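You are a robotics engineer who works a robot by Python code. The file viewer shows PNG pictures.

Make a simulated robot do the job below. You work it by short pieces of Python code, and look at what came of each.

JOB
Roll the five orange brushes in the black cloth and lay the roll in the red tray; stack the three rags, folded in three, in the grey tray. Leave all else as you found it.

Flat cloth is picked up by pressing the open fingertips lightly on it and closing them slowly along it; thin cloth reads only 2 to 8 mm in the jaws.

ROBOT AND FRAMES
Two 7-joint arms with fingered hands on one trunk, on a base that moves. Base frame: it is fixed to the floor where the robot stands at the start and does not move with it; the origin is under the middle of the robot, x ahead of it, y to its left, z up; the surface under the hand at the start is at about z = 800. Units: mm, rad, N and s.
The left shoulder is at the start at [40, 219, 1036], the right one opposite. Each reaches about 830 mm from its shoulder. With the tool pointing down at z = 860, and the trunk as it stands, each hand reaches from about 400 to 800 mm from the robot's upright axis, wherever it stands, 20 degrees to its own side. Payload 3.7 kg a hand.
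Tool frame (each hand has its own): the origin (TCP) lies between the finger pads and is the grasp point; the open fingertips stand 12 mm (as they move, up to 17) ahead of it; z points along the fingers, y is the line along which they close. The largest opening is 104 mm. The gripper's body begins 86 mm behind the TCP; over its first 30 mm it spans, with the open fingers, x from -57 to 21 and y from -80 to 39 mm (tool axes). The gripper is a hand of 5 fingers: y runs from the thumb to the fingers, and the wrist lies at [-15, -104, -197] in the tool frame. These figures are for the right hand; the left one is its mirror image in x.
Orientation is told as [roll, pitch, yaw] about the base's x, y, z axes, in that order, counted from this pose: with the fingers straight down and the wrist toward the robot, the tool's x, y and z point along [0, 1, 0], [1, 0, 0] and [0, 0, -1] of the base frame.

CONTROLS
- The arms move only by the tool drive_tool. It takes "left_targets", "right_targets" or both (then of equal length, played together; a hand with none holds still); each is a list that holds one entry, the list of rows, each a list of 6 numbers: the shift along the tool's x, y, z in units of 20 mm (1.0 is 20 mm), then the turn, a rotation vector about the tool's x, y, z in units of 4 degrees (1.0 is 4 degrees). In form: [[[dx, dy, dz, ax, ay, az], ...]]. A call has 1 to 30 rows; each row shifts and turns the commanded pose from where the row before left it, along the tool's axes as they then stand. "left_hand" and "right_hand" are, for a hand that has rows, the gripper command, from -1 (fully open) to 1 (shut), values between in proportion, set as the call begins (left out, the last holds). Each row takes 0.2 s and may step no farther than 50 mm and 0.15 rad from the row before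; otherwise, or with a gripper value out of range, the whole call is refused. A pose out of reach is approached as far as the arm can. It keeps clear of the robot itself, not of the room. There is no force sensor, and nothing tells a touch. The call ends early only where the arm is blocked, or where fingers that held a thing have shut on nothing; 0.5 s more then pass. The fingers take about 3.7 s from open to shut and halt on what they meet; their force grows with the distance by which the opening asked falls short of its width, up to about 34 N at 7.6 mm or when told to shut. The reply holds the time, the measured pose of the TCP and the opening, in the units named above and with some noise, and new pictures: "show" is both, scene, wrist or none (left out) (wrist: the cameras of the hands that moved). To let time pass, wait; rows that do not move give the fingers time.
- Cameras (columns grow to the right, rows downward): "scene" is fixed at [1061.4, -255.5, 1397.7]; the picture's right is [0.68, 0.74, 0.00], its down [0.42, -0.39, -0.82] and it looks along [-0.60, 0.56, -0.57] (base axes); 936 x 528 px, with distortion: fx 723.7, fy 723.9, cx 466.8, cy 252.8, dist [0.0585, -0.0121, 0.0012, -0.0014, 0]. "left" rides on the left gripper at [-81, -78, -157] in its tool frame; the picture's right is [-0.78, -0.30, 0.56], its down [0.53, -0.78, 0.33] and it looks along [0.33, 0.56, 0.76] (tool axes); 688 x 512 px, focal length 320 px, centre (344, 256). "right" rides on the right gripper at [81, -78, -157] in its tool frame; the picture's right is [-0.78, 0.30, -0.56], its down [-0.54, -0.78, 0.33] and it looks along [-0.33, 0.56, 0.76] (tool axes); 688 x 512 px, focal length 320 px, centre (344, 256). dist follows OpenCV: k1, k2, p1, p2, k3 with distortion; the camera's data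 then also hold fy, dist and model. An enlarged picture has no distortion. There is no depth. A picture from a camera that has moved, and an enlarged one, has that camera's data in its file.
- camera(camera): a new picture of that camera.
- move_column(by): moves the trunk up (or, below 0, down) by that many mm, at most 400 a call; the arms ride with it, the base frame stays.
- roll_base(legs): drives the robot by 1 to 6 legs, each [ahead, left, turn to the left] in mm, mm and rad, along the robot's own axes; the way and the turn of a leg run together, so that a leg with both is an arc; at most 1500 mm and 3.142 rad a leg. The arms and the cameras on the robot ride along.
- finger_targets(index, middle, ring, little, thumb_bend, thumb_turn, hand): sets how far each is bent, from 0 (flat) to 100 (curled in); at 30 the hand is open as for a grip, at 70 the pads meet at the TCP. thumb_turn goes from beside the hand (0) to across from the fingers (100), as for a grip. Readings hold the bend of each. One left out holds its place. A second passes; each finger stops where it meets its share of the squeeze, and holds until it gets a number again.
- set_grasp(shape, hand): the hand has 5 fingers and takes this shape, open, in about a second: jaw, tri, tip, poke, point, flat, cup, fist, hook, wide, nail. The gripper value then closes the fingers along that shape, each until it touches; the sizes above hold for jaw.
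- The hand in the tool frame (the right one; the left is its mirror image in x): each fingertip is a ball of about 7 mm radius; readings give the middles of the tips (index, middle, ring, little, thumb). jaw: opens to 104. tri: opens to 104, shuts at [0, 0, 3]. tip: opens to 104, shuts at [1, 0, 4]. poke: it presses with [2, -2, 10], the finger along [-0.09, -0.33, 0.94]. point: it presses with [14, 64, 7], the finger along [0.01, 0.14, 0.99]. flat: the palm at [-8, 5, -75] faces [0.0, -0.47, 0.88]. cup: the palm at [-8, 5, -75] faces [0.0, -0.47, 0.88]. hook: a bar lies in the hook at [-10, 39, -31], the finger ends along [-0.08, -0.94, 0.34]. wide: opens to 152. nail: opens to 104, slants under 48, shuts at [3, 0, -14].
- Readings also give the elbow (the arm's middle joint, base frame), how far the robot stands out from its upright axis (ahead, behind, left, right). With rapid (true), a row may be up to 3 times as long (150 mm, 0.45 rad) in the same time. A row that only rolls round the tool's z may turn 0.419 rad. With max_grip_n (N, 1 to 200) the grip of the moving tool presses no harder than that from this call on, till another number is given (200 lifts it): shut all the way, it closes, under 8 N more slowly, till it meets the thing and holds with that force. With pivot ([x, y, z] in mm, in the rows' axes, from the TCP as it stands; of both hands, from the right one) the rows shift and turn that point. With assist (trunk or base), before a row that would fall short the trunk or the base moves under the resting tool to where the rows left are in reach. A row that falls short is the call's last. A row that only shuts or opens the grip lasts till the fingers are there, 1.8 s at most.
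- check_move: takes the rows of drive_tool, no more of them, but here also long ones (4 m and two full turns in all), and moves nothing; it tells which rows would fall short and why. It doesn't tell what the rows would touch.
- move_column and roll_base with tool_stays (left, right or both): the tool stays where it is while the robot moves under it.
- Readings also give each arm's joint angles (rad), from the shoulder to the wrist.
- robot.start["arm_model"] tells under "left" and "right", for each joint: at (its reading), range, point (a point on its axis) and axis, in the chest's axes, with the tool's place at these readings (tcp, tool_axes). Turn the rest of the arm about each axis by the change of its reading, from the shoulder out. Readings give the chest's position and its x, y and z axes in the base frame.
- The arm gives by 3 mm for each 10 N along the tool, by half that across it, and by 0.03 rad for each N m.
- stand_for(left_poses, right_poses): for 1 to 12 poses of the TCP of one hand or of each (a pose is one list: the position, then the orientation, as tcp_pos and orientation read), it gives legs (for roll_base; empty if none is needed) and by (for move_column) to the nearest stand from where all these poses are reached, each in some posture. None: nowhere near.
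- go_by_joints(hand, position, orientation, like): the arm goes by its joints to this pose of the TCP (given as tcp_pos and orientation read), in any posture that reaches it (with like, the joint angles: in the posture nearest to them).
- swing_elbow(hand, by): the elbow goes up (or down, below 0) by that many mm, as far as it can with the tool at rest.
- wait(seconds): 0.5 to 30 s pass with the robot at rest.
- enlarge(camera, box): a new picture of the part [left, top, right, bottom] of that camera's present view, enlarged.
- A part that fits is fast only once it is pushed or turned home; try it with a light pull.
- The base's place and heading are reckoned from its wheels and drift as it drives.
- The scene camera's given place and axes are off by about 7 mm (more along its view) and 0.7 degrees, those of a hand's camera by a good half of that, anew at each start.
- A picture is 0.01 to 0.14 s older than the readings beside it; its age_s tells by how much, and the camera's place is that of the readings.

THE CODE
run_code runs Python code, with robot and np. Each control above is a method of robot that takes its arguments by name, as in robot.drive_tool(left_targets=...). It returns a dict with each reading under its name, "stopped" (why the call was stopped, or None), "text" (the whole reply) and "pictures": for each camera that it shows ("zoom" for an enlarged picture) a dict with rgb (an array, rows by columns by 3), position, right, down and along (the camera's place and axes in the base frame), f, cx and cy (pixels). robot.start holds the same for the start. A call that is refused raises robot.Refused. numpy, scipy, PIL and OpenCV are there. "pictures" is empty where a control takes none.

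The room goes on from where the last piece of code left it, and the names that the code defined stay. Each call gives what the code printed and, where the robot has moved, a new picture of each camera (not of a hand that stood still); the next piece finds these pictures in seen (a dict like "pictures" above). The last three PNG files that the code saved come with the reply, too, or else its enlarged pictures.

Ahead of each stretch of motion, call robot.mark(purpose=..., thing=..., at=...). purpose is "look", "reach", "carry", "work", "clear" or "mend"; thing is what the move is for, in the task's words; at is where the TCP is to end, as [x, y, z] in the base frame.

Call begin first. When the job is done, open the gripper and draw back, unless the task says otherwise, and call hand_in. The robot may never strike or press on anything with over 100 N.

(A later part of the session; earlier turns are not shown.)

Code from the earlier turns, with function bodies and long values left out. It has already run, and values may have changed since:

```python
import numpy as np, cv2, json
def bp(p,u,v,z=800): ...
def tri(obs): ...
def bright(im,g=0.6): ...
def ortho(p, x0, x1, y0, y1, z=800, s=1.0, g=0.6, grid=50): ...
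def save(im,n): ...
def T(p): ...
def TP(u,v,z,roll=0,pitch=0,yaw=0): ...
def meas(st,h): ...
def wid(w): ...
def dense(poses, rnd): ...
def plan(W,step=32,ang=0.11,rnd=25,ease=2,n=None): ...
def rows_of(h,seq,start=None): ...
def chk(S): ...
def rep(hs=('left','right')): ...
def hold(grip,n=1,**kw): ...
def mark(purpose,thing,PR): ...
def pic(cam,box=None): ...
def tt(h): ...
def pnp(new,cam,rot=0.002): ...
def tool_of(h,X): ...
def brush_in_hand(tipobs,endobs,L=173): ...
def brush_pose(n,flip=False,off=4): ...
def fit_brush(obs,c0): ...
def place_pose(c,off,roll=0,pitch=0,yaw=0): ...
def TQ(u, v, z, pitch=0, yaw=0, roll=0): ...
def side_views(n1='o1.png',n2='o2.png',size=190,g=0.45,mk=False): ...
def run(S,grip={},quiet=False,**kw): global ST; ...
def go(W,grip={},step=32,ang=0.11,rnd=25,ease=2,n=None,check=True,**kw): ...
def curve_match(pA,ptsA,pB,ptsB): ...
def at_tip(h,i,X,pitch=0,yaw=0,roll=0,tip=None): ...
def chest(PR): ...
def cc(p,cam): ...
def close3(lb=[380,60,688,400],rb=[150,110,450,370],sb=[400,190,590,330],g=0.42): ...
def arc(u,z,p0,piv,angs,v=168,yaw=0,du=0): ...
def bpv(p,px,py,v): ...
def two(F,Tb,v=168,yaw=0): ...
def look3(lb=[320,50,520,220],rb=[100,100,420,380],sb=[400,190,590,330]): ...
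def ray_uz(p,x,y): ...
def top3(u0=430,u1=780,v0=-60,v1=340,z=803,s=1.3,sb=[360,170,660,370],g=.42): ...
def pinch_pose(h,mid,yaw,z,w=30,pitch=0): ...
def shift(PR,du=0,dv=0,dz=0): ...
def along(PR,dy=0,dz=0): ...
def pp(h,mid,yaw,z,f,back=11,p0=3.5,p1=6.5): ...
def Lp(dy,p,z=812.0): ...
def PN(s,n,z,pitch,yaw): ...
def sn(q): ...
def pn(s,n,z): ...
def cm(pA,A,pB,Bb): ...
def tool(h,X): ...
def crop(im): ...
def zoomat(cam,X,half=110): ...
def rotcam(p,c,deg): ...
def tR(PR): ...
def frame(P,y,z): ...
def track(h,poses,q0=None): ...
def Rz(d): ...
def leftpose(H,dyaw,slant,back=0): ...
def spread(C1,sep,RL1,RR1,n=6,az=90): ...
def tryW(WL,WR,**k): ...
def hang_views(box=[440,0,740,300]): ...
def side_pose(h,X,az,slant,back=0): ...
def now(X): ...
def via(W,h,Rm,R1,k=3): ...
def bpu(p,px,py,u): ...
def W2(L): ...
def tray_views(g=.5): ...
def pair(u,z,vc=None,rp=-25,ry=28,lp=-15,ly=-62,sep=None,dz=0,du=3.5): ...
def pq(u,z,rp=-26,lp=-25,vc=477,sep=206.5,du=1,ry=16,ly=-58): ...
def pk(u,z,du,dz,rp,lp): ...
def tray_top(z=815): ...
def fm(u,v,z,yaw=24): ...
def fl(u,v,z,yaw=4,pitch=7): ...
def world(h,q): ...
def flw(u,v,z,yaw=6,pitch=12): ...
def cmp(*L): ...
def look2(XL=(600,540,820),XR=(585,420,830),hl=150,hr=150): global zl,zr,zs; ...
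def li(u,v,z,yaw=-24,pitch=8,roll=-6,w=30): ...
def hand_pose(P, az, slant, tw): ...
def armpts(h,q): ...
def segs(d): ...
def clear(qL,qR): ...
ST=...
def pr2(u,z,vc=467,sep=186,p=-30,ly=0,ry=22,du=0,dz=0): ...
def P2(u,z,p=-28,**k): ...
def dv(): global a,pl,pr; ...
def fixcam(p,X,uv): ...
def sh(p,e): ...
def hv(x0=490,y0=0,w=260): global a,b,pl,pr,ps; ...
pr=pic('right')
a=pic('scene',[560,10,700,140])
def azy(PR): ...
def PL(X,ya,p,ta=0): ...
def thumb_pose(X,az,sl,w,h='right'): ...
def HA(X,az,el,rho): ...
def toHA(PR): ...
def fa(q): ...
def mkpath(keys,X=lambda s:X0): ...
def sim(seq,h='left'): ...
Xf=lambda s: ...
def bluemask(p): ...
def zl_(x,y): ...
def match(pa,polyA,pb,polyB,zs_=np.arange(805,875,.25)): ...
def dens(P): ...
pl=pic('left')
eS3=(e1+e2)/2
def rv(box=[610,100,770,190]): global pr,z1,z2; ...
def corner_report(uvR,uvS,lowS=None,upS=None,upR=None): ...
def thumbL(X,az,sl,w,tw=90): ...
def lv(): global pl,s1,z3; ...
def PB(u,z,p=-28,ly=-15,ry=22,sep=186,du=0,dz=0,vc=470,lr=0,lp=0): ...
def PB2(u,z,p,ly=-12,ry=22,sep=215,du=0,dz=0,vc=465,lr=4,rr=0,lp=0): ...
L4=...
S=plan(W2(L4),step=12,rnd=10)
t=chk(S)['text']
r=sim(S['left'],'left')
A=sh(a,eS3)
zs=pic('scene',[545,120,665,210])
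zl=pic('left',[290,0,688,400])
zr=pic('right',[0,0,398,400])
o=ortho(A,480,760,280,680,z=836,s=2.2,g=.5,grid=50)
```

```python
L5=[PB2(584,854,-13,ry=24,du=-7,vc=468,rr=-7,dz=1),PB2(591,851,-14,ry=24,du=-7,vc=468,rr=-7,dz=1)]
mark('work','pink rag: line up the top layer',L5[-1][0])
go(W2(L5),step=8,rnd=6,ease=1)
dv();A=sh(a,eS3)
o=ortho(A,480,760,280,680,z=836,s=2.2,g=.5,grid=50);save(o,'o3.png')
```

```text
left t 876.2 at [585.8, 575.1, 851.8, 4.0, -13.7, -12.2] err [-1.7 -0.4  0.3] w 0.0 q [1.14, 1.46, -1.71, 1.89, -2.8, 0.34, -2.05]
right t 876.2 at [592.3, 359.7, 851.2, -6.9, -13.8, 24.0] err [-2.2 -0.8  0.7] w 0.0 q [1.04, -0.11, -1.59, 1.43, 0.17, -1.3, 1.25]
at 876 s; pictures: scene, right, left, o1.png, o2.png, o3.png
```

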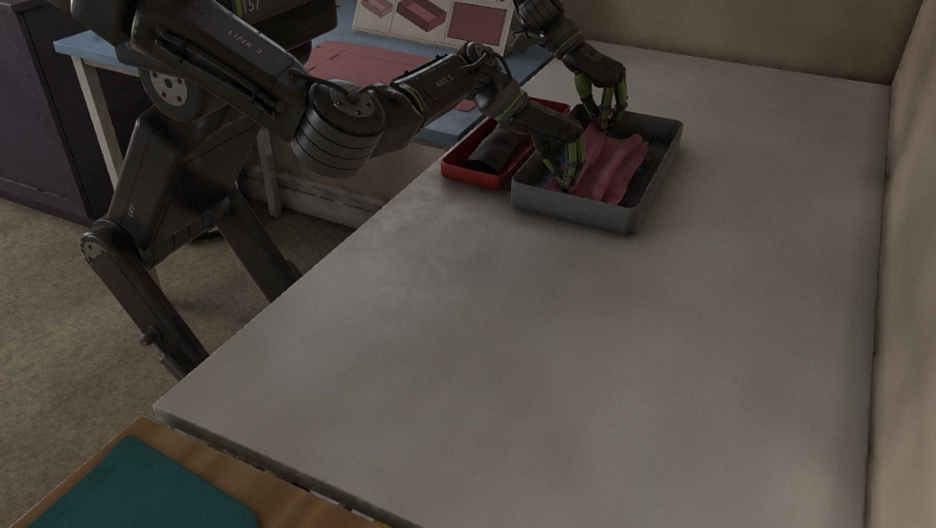

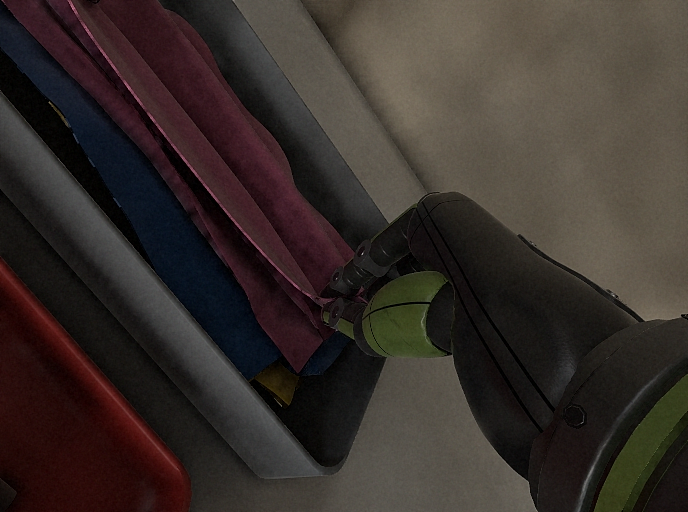

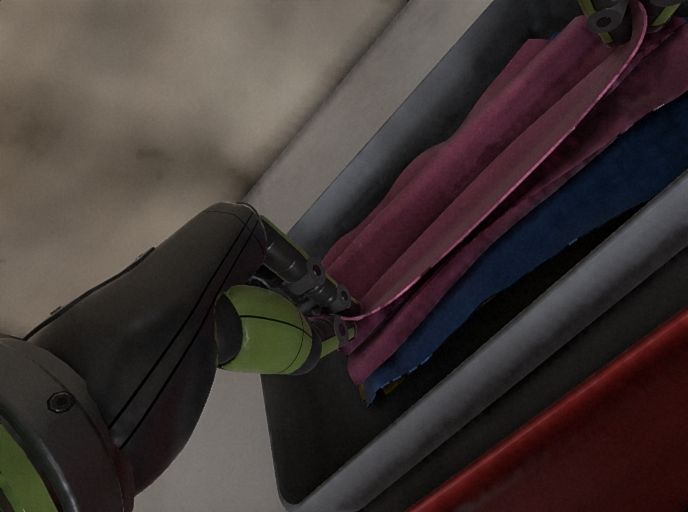

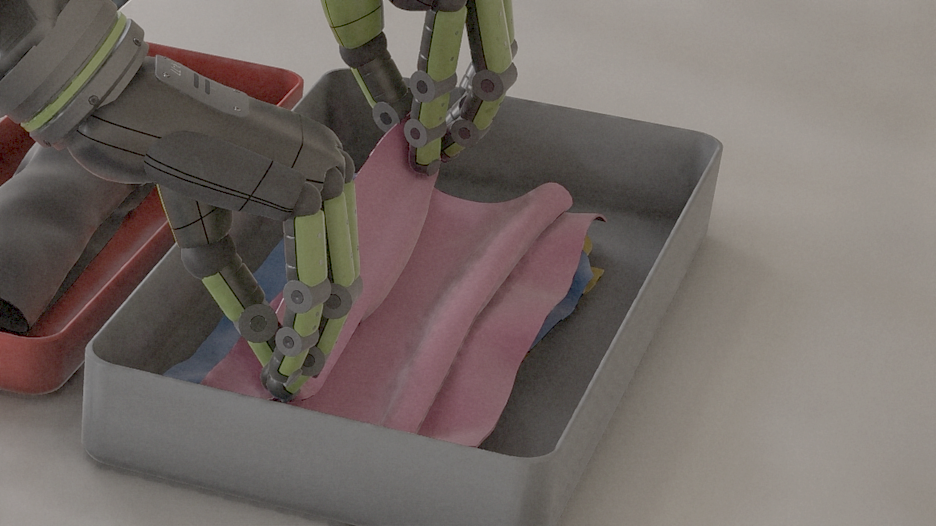

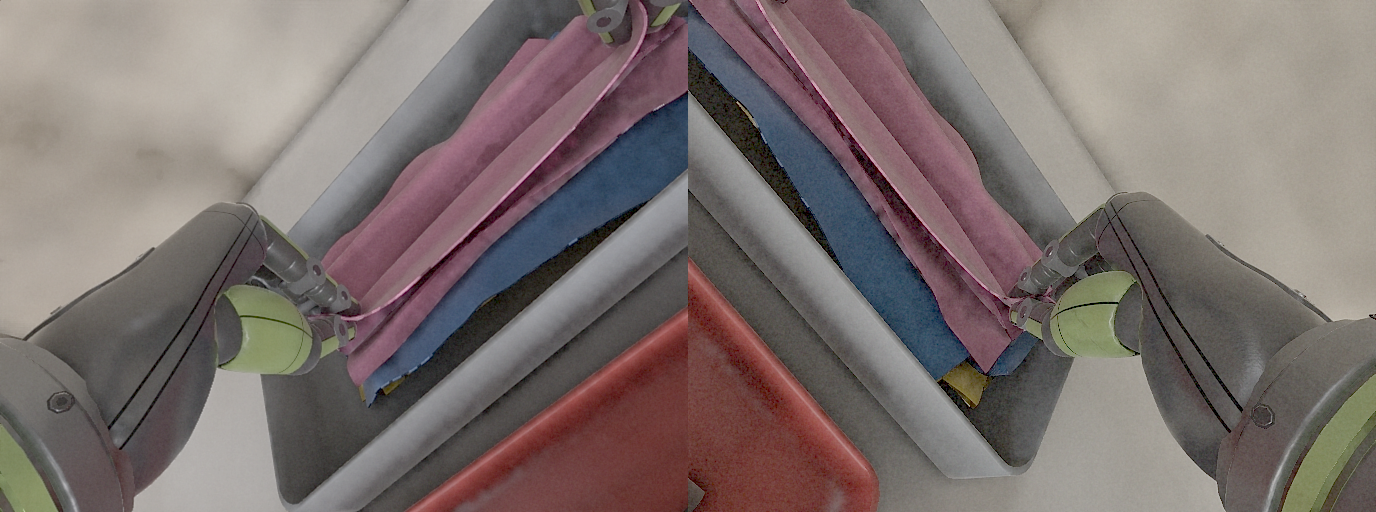

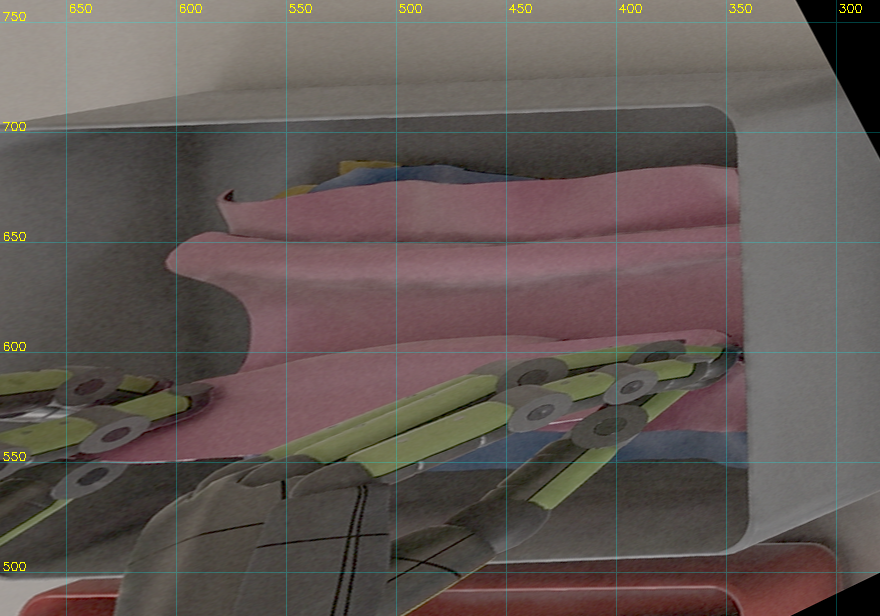

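```python
P1=PB2(579,848,-12,ry=24,du=-7,vc=468,rr=-7,dz=1)
mark('work','pink rag: lay the top layer flat',P1[0])
go(W2([P1]),step=7,rnd=6,ease=1)
P2=PB2(574,852,-12,ry=24,du=-7,vc=468,rr=-7,dz=1,sep=219)
mark('clear','pink rag: let go',P2[0])
go(W2([P2]),grip={'left':14,'right':14},n=5,ease=0)
dv()
```

```text
left t 877.0 at [573.3, 575.5, 848.9, 3.9, -12.0, -12.2] err [-2.2  0.   0.4] w 0.0 q [1.15, 1.48, -1.73, 1.91, -2.74, 0.35, -2.1]
right t 877.0 at [580.5, 360.5, 847.9, -6.9, -12.0, 24.0] err [-2.  -0.   0.4] w 0.0 q [1.04, -0.12, -1.59, 1.44, 0.19, -1.33, 1.24]
left t 878.5 at [568.5, 577.4, 852.7, 3.9, -11.9, -12.2] err [-2.  -0.1  0.2] w 15.2 q [1.15, 1.5, -1.73, 1.93, -2.72, 0.36, -2.12]
right t 878.5 at [575.6, 357.5, 852.1, -7.0, -11.9, 24.0] err [-1.9 -1.   0.6] w 15.8 q [1.04, -0.11, -1.59, 1.47, 0.19, -1.36, 1.24]
at 879 s; pictures: scene, right, left, o1.png, o2.png
```

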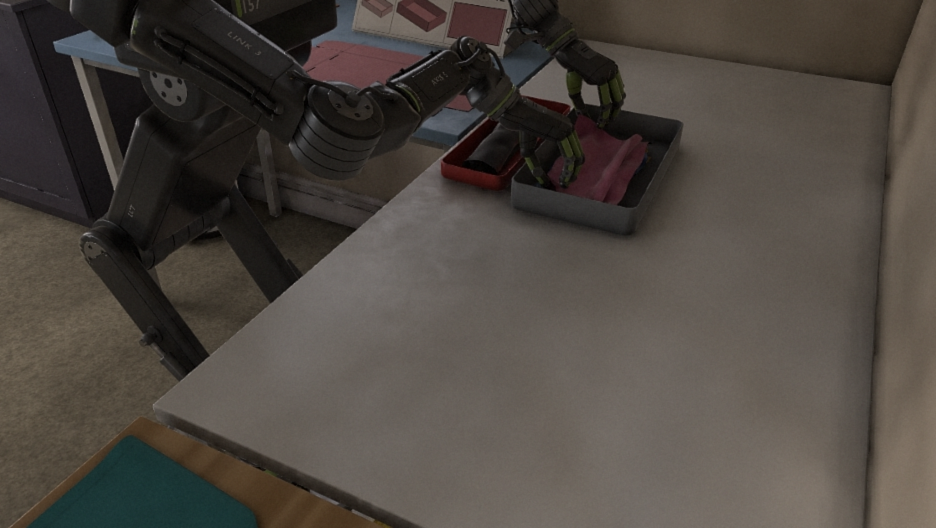

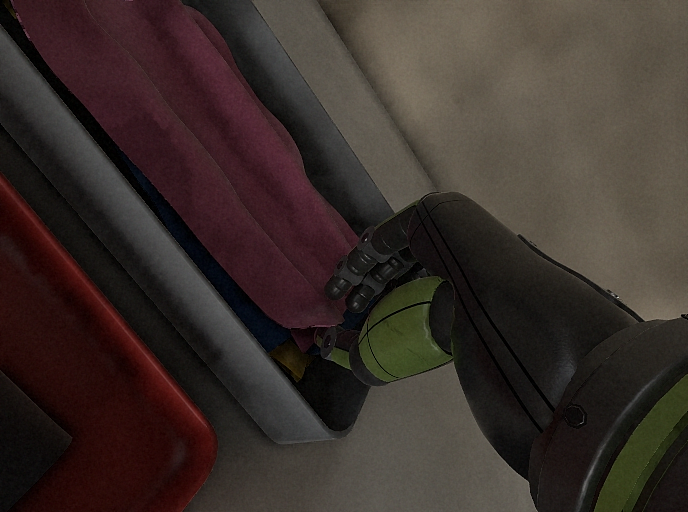

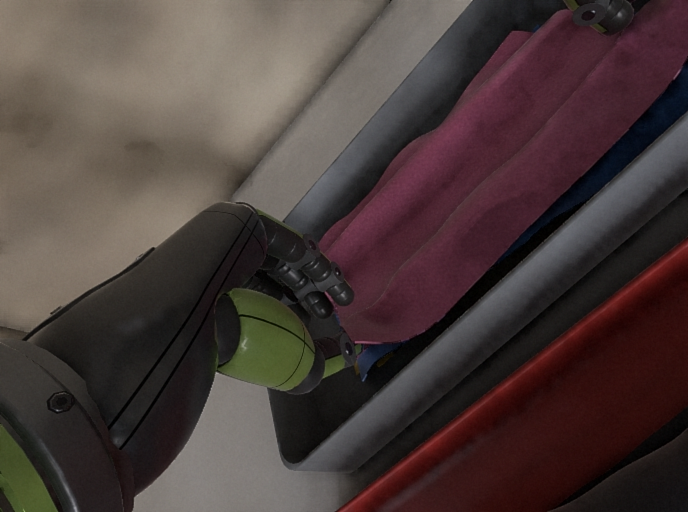

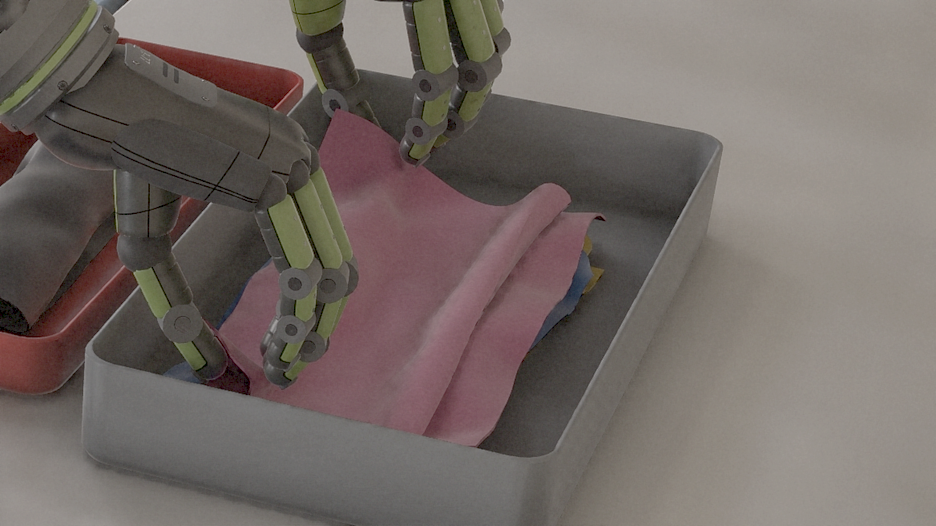

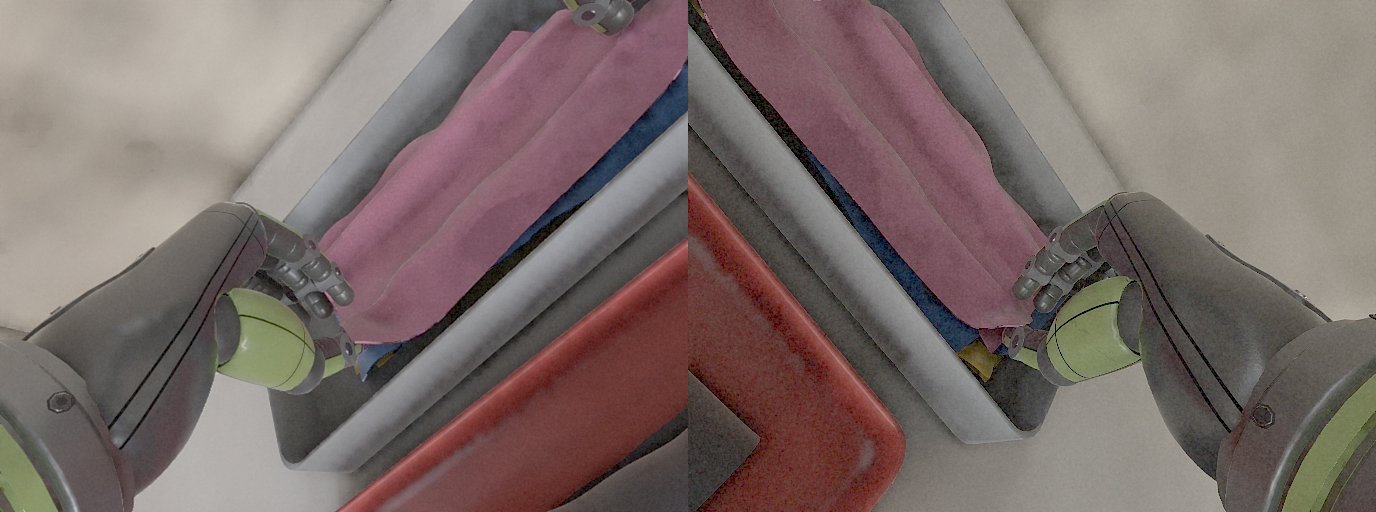

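```python
print(tt('left').round(0).tolist(),tt('right').round(0).tolist())
k=dict(ry=24,du=-7,rr=-7,dz=1)
L6=[PB2(570,860,-12,vc=470,sep=231,**k),PB2(564,874,-13,vc=470,sep=249,**k),PB2(562,900,-15,vc=470,sep=262,**k),PB2(562,945,-19,vc=470,sep=268,**k)]
S=plan(W2(L6),step=13,rnd=8);print(len(S['left']),chk(S)['text'][:300])
mark('clear','pink rag: draw the hands off',L6[-1][0])
go(W2(L6),step=13,rnd=8)
dv()
```

```text
[[581.0, 569.0, 851.0], [584.0, 585.0, 853.0], [588.0, 602.0, 858.0], [590.0, 616.0, 870.0], [555.0, 581.0, 846.0]] [[587.0, 368.0, 851.0], [593.0, 352.0, 852.0], [600.0, 338.0, 858.0], [603.0, 325.0, 872.0], [563.0, 351.0, 846.0]]
10 every row is in reach
left fingertips at the last pose, as now bent (base frame): [[332.0, 755.0, 947.0], [329.0, 772.0, 949.0], [325.0, 788.0, 953.0], [321.0, 802.0, 965.0], [303.0, 757.0, 938.0]]
right fingertips at the last pose, as now bent (base frame): [[422.0, 522.0, 945.0], [433.0, 509.0, 94
left t 881.0 at [556.9, 605.1, 946.1, 3.9, -19.1, -11.9] err [-1.6  1.1  0.6] w 15.2 q [1.27, 1.72, -1.65, 2.05, -2.32, 0.3, -2.51]
right t 881.0 at [563.5, 334.8, 945.2, -6.9, -18.9, 23.9] err [-2.  -1.2  0.7] w 15.8 q [1.15, -0.02, -1.52, 1.78, 0.19, -1.55, 1.26]
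at 881 s; pictures: scene, right, left, o1.png, o2.png
```

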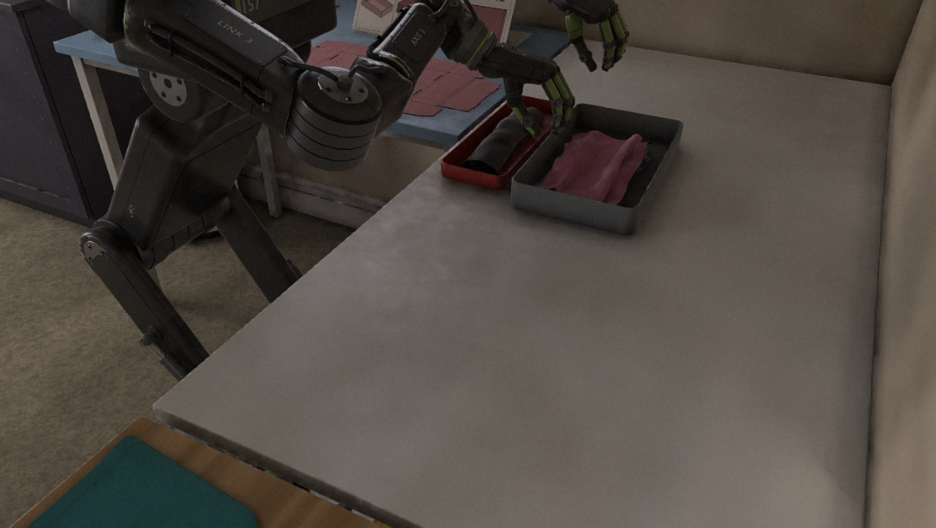

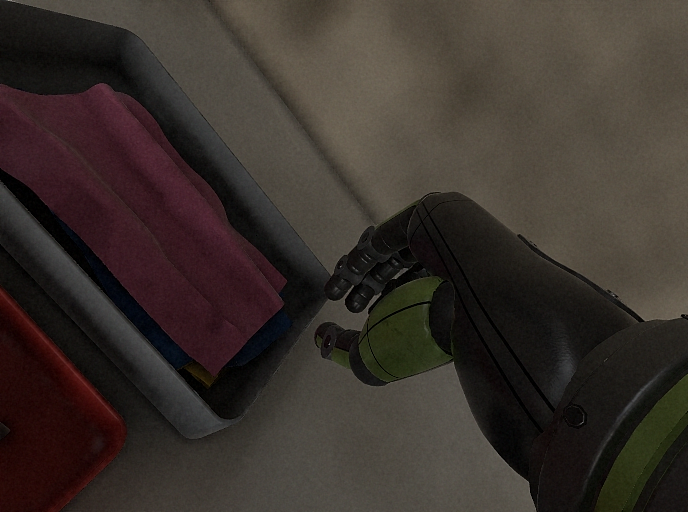

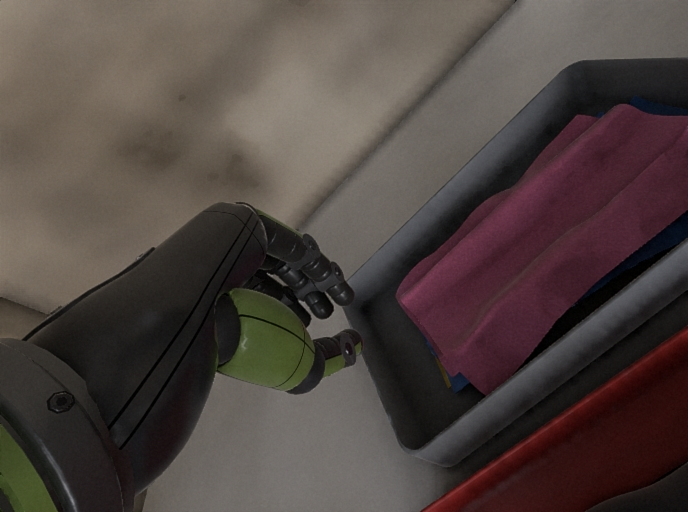

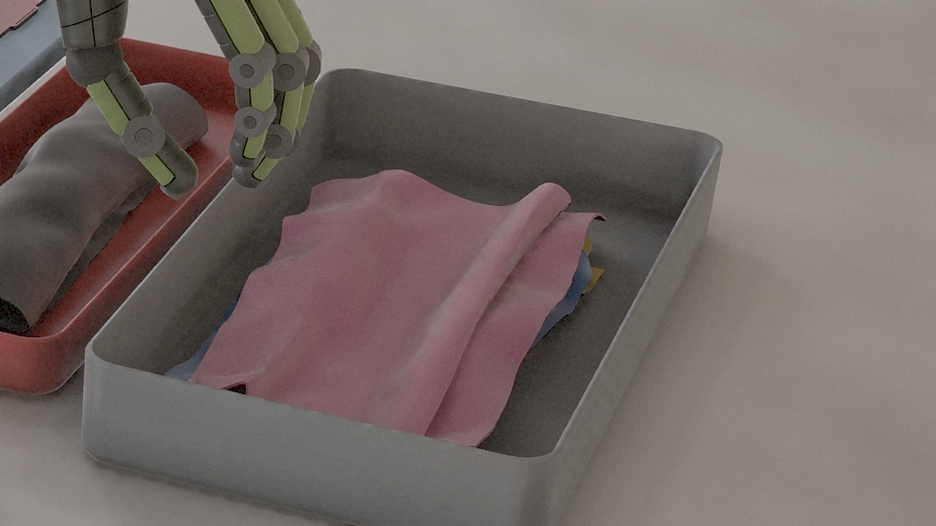

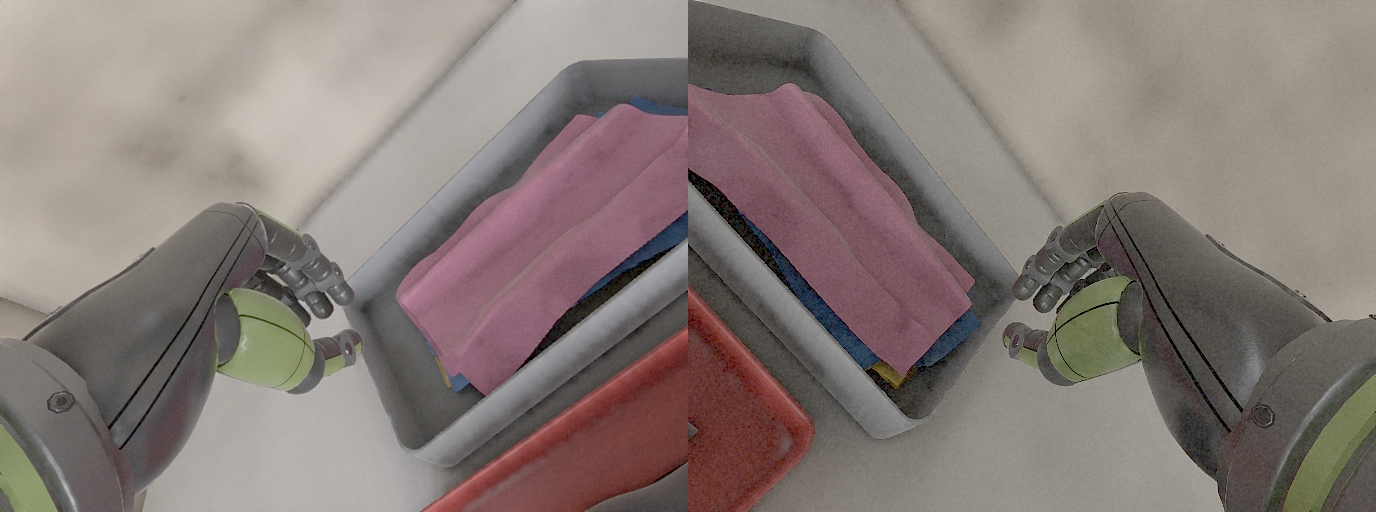

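```python
A=sh(a,eS3)
oo=[np.asarray(ortho(p,490,730,290,660,z=828,s=2.2,g=g,grid=50)) for p,g in ((A,.5),(pl,.5),(pr,.45))]
save(oo[0],'o1.png');save(oo[1],'o2.png');save(oo[2],'o3.png')
print('near-left corner',tri([(A,312,187),(pl,487,394)]))
print('near-right corner',tri([(A,188,381),(pr,215,376)]))
print('far-right corner',tri([(pl,578,114),(pr,286,283)]))
print('fold2 left',tri([(A,568,195),(pl,398,297),(pr,105,84)]))
```

```text
near-left corner (array([530.798664  , 580.59114463, 820.88876648]), [3.9, 3.9])
near-right corner (array([554.06281901, 346.06144718, 830.46632087]), [3.2, 3.2])
far-right corner (array([671.66999179, 363.30423719, 837.07285478]), [2.2, 2.2])
fold2 left (array([647.68794407, 601.33377378, 837.28397197]), [4.5, 5.9, 8.0])
at 881 s; pictures: o1.png, o2.png, o3.png
```

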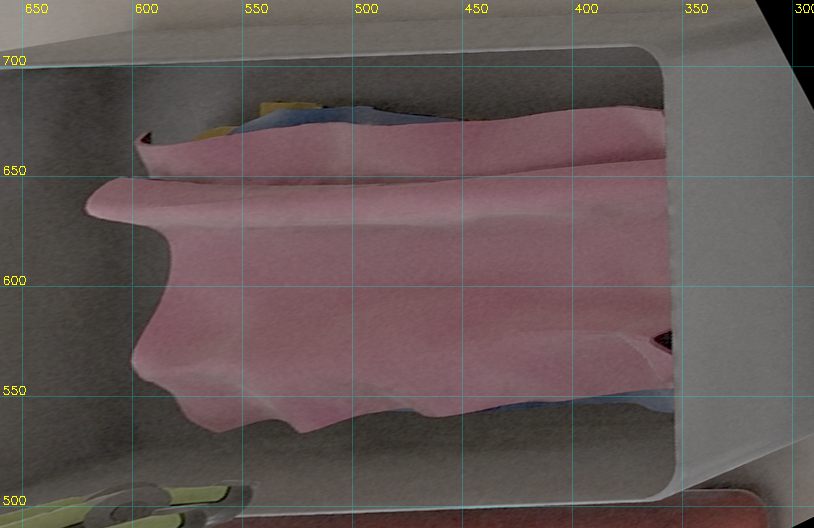

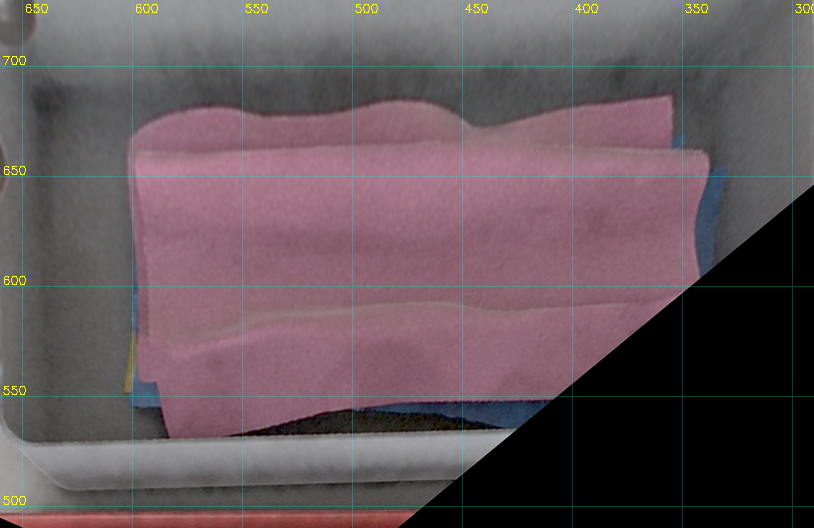

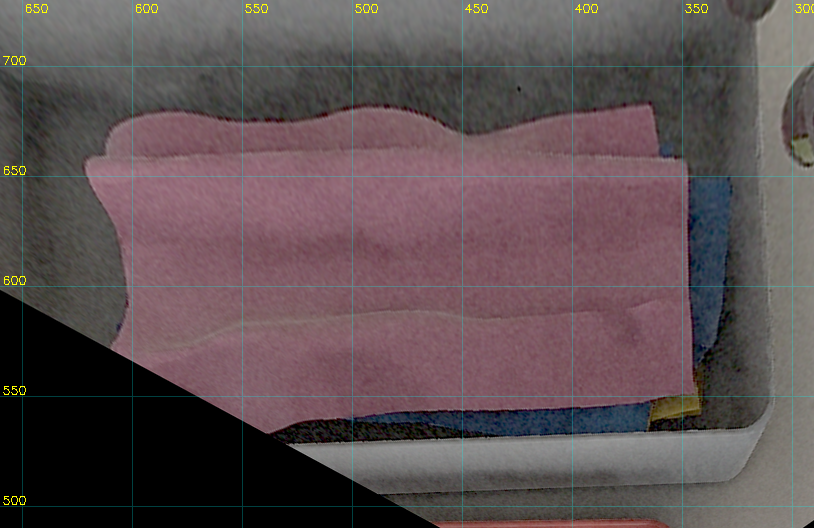

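```python
zs=pic('scene',[585,125,665,205]);Z=sh(zs,eS3)
save(bright(zs['rgb'],.5),'o1.png')
zl=pic('left',[380,90,688,400]);zr=pic('right',[0,70,330,390])
save(np.hstack([bright(zl['rgb'],.5),bright(zr['rgb'],.45)]),'o2.png')
print(pl['position'].round(0),pr['position'].round(0),np.round(Z['position']))
for (r,p,y) in [(0,-2,0),(3,-2,0),(0,-6,0),(3,-6,-4),(0,0,4)]:
    WL=[TP(610,555,900,r,(p-19)/2,y/2-6),TP(638,525,865,r,p,y),TP(638,525,838,r,p,y),TP(662,525,845,r,p,y-2)]
    S=plan({'left':WL},step=20,rnd=12);print(r,p,y,chk(S)['text'].split('\n')[0][:150],sim(S['left'],'left')[0][-1].round(2))
print([j['range'] for j in robot.start['arm_model']['left']['joints']] if 'joints' in robot.start['arm_model']['left'] else robot.start['arm_model']['left'].keys())
```

```text
[ 417.  538. 1063.] [ 412.  373. 1059.] [ 911. -603. 1398.]
0 -2 0 every row is in reach [ 1.28  1.11 -1.7   1.64 -2.28  0.66 -2.27]
3 -2 0 every row is in reach [ 1.29  1.1  -1.71  1.65 -2.35  0.71 -2.23]
0 -6 0 every row is in reach [ 1.27  1.14 -1.72  1.67 -2.43  0.61 -2.13]
3 -6 -4 every row is in reach [ 1.28  1.13 -1.73  1.68 -2.43  0.6  -2.21]
0 0 4 every row is in reach [ 1.29  1.09 -1.69  1.63 -2.28  0.73 -2.21]
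dict_keys(['at', 'range', 'point', 'axis', 'slides', 'tcp', 'tool_axes'])
at 881 s; pictures: scene, o1.png, o2.png
```

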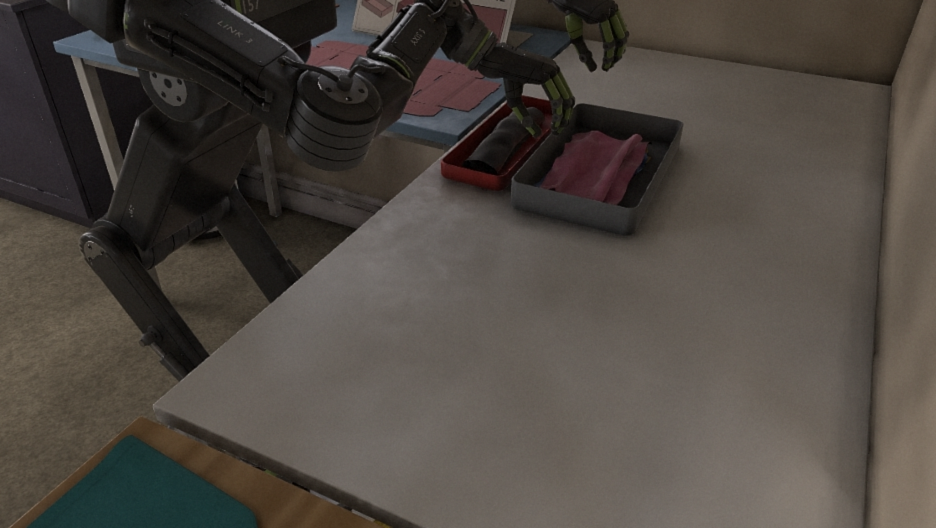

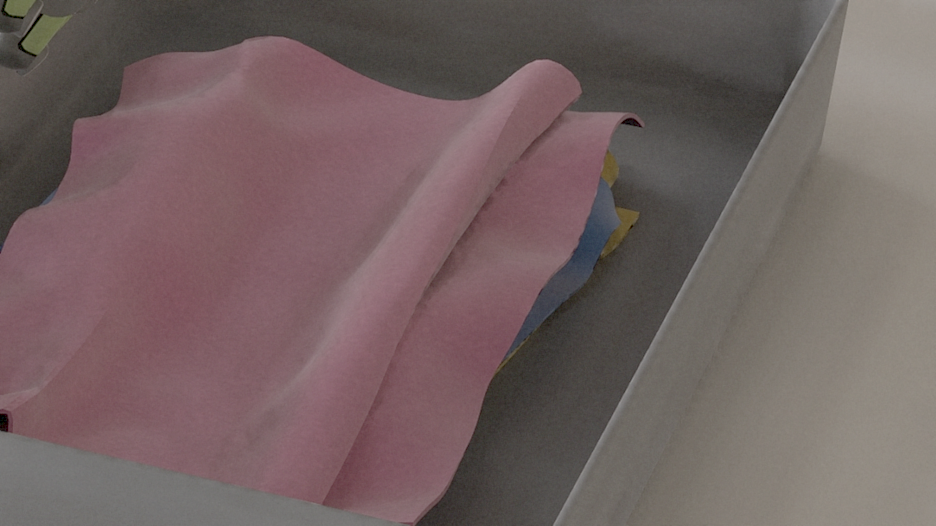

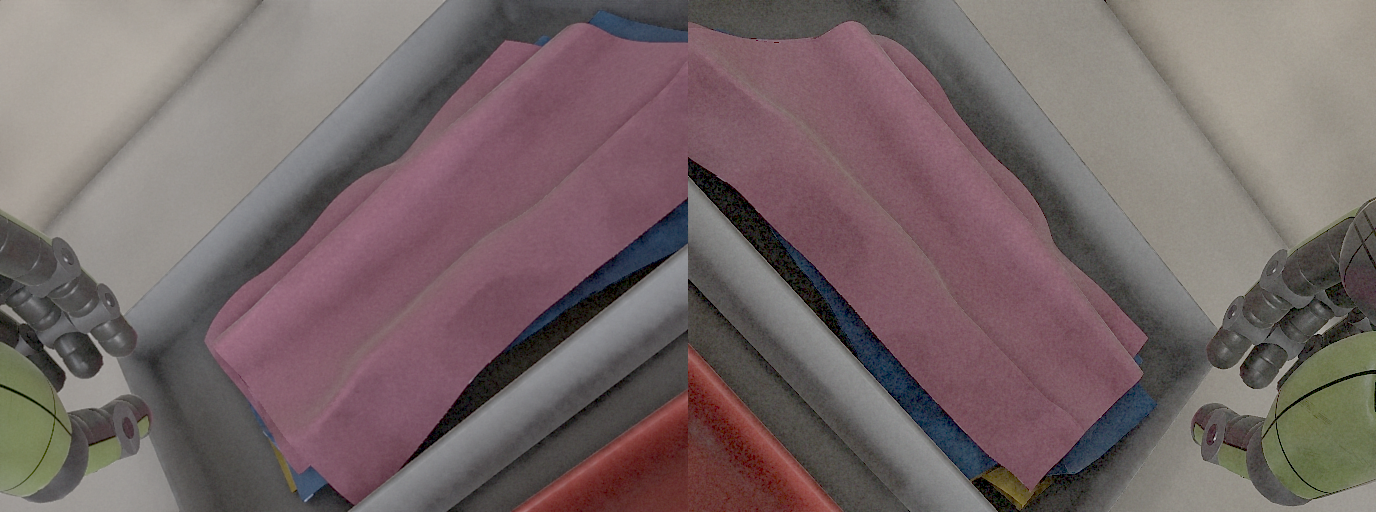

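```python
print('ridge top',tri([(Z,541,60),(zr,160,21)]),tri([(Z,541,60),(zl,214,347)]))
print('trough',tri([(Z,450,100),(zr,80,41)]))
print('fold1 bump',tri([(Z,268,37),(zl,303,428)]))
# ridge circle from tangents at several v
def ray_uz(p,pts,v):
    # planes: for silhouette polyline get (u at z=828, u at z=840) at given v
    out=[]
    for z in (828,842):
        P=np.array([bp(p,x,y,z) for x,y in pts]);o=np.argsort(P[:,1]);out.append(np.interp(v,P[o,1],P[o,0]))
    return out
sS=[(580,95),(540,140),(490,195),(450,250),(415,310),(385,375),(355,440),(325,502)]
sL=[(214,342),(265,292),(330,225),(400,163),(470,105),(540,47),(572,24)]
sR=[(170,26),(215,80),(275,155),(340,235),(400,310),(452,372)]
for v in (560,530,500,470,420):
    print(v,np.round(ray_uz(Z,sS,v),1),np.round(ray_uz(zl,sL,v),1),np.round(ray_uz(zr,sR,v),1))
WL=[TP(610,555,900,0,-10,-6),TP(638,525,865,0,-2,0),TP(638,525,838,0,-2,0),TP(662,525,845,0,-2,-2)]
S=plan({'left':WL},step=20,rnd=12);Q=sim(S['left'],'left')[0]
print([clear(q,np.array(ST['right_joint angles']))[0] for q in Q[::2]])
```

```text
ridge top (array([638.43613677, 607.07014778, 836.92535318]), [2.9, 2.9]) (array([640.92102332, 594.22813911, 841.02604937]), [1.2, 1.2])
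trough (array([611.31999051, 617.14717801, 811.84789373]), [0.1, 0.1])
fold1 bump (array([567.70059394, 580.00854552, 836.69441121]), [0.1, 0.1])
560 [647.7 655.8] [661.6 646.9] [655.5 640.9]
530 [646.1 654.1] [664.6 649.8] [655.2 640.6]
500 [646.1 652.6] [667.8 653.1] [655.2 640.4]
470 [647.7 652.7] [668. 653.] [655.2 640.5]
420 [652.5 656.2] [666.4 651.1] [654.8 640.2]
[(165, 'cam', 'cam'), (155, 'cam', 'cam'), (142, 'cam', 'cam'), (142, 'cam', 'cam'), (131, 'cam', 'hand'), (127, 'cam', 'hand'), (134, 'cam', 'hand')]
at 881 s; pictures: none, as the robot has not moved
```

```python
WL=[TP(605,565,915,2,-10,-6),TP(636,528,872,0,-2,0),TP(637,527,858,0,-2,0)]
mark('reach','pink rag: far fold, to square it',TP(638,527,837))
go({'left':WL},grip={'left':36},step=22,rnd=14)
print(tt('left').round(0).tolist())
pl=pic('left');pr=pic('right');zs=pic('scene',[575,110,675,195]);Z=sh(zs,eS3)
zl=pic('left',[260,200,520,400]);zr=pic('right',[40,20,280,200])
save(bright(zs['rgb'],.5),'o1.png');save(np.hstack([bright(zl['rgb'],.5),bright(zr['rgb'],.45)]),'o2.png')
```

```text
left t 883.5 at [635.0, 527.3, 858.8, 0.0, -1.8, 0.1] err [-2.   0.3  0.8] w 36.0 q [1.23, 1.2, -1.62, 1.78, -2.34, 0.75, -2.2]
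[[660.0, 521.0, 855.0], [660.0, 538.0, 856.0], [660.0, 555.0, 859.0], [661.0, 570.0, 871.0], [609.0, 527.0, 855.0]]
at 884 s; pictures: scene, left, o1.png, o2.png
```

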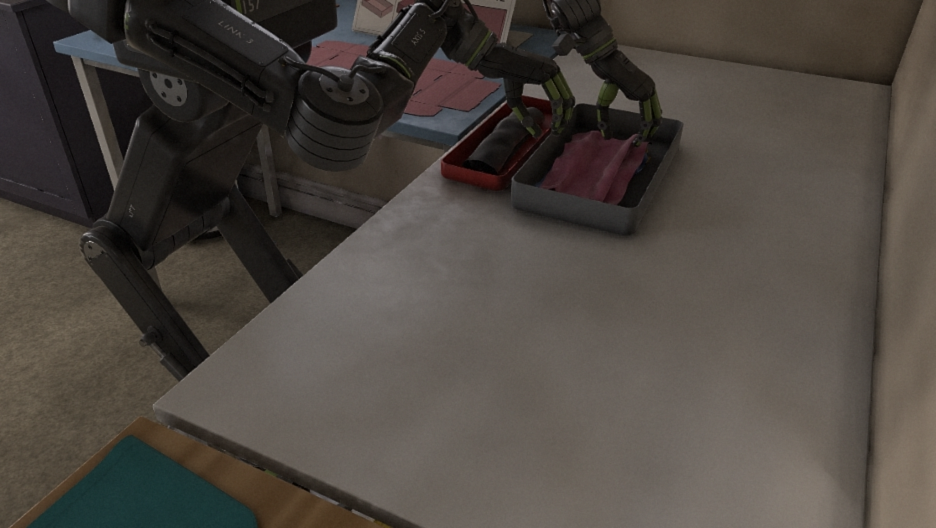

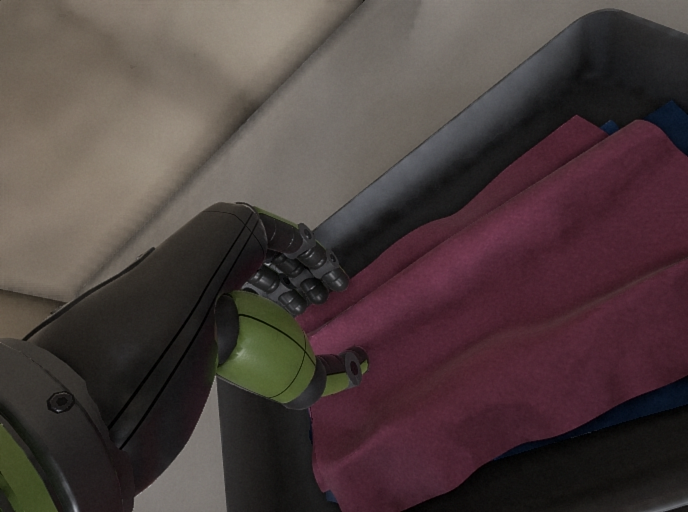

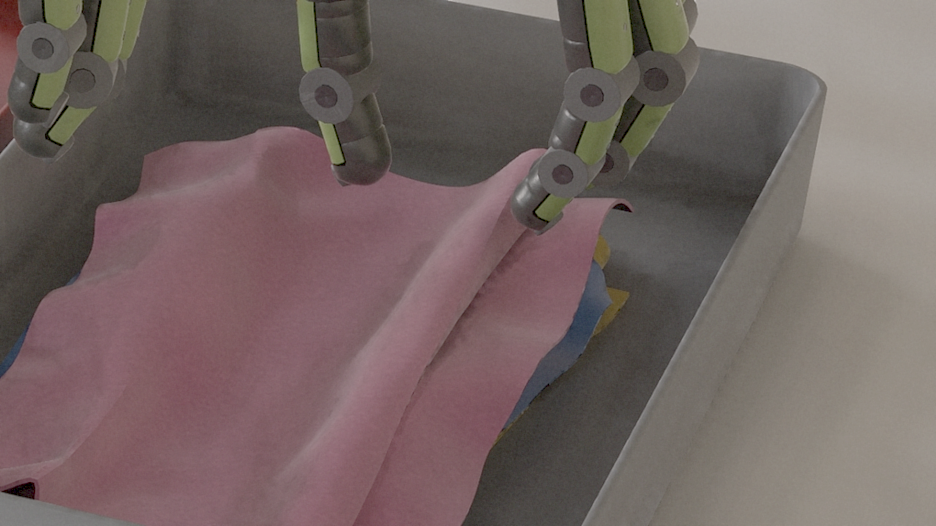

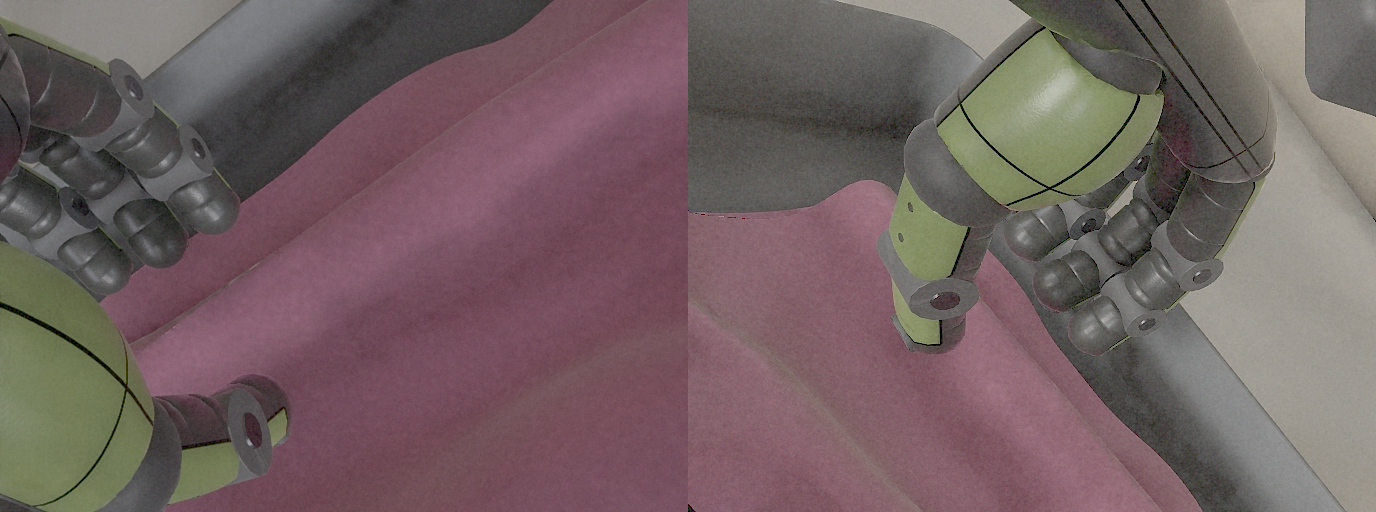

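```python
tipsL=tt('left');ix=tipsL[0];th=tipsL[4]
def off(p,x,y,X):
    # shift of camera so that pixel ray passes X
    P=bp(p,x,y,X[2]);d=P-np.array(p['position']);d/=np.linalg.norm(d);e=X-P;return e-d*(e@d)
eZ=(off(Z,535,207,ix)+off(Z,366,161,th))/2;eL=off(zl,210,205,ix);eR=off(zr,405,328,ix)
print(off(Z,535,207,ix).round(1),off(Z,366,161,th).round(1),eL.round(1),eR.round(1))
def mv(p,e):
    q=dict(p);q['position']=np.array(p['position'])+e;return q
Z2,L2_,R2_=mv(Z,eZ),mv(zl,eL),mv(zr,eR)
sS=[(530,232),(490,280),(450,335),(415,392),(385,455),(358,520)]
sL=[(140,341),(250,272),(400,168),(520,90),(645,2)]
sR=[(290,285),(330,322),(390,395),(440,452),(490,510)]
for v in (550,530,510,480):
    a_=ray_uz(Z2,sS,v);b_=ray_uz(L2_,sL,v);c_=ray_uz(R2_,sR,v)
    out=[]
    for o_ in (b_,c_):
        k1=(o_[1]-o_[0])/14;k2=(a_[1]-a_[0])/14;r=6
        M=np.array([[1,-k1],[1,-k2]]);y=np.array([o_[0]-r*np.hypot(1,k1),a_[0]-r*np.hypot(1,k2)])
        s=np.linalg.solve(M,y);out.append((s+[0,828]).round(1))
    print(v,np.round(a_,1),np.round(b_,1),np.round(c_,1),out)
eS_=[(612,205),(590,270),(570,325),(530,380),(500,440),(480,485)]
eL_=[(243,203),(310,150),(370,98),(440,58),(510,35),(552,2)]
print(match(Z2,eS_,L2_,eL_))
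```

```text
[ 1.7 -0.5 -1.8] [ 0.7 -0.7 -1.8] [-0.4 -1.8 -1.2] [  3.3 -11.4  -5.1]
550 [650.  656.8] [653.1 645.2] [663.2 645.1] [array([644.7, 830.7]), array([646.1, 833.7])]
530 [649.3 656.8] [653.1 645.3] [664.4 648.8] [array([644.3, 831.5]), array([646.7, 835.8])]
510 [649.2 656. ] [654.2 646. ] [664.9 649.1] [array([644.6, 832.4]), array([646.5, 836.2])]
480 [649.6 655.6] [655.7 647.6] [666.6 650.7] [array([645.5, 833.6]), array([647. , 837.2])]
[612 205] []
[590 270] []
[570 325] [[676.0, 514.0, 826.0]]
[530 380] [[677.0, 470.0, 830.0]]
[500 440] [[677.0, 446.0, 824.0]]
[480 485] [[678.0, 427.0, 820.0]]
None
at 884 s; pictures: none, as the robot has not moved
```

```python
go({'left':[TP(639,527,837,0,-2,0)]},step=9,rnd=5,ease=1,quiet=True)
mark('work','pink rag: pinch the far fold',TP(651,527,837))
go({'left':[TP(651,527,837,0,-2,0)]},grip={'left':0},n=7,ease=0)
print(tt('left').round(0).tolist())
def sq():
    global pl,pr,zs,Z,zl,zr
    pl=pic('left');pr=pic('right');zs=pic('scene',[535,110,685,210]);Z=sh(zs,eS3)
    zl=pic('left',[260,200,520,400]);zr=pic('right',[0,20,320,400])
    save(bright(zs['rgb'],.5),'o1.png');save(np.hstack([bright(zl['rgb'],.5),bright(zr['rgb'],.45)]),'o2.png')
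    save(ortho(Z,490,730,290,660,z=828,s=2.2,g=.5,grid=50),'o3.png')
sq()
```

```text
left t 886.6 at [649.5, 527.7, 837.8, 0.0, -1.8, 0.1] err [-1.5  0.7  0.8] w 0.0 q [1.24, 1.14, -1.67, 1.69, -2.35, 0.69, -2.18]
[[654.0, 520.0, 834.0], [655.0, 539.0, 834.0], [649.0, 556.0, 838.0], [651.0, 571.0, 850.0], [640.0, 528.0, 833.0]]
at 887 s; pictures: scene, left, o1.png, o2.png, o3.png
```

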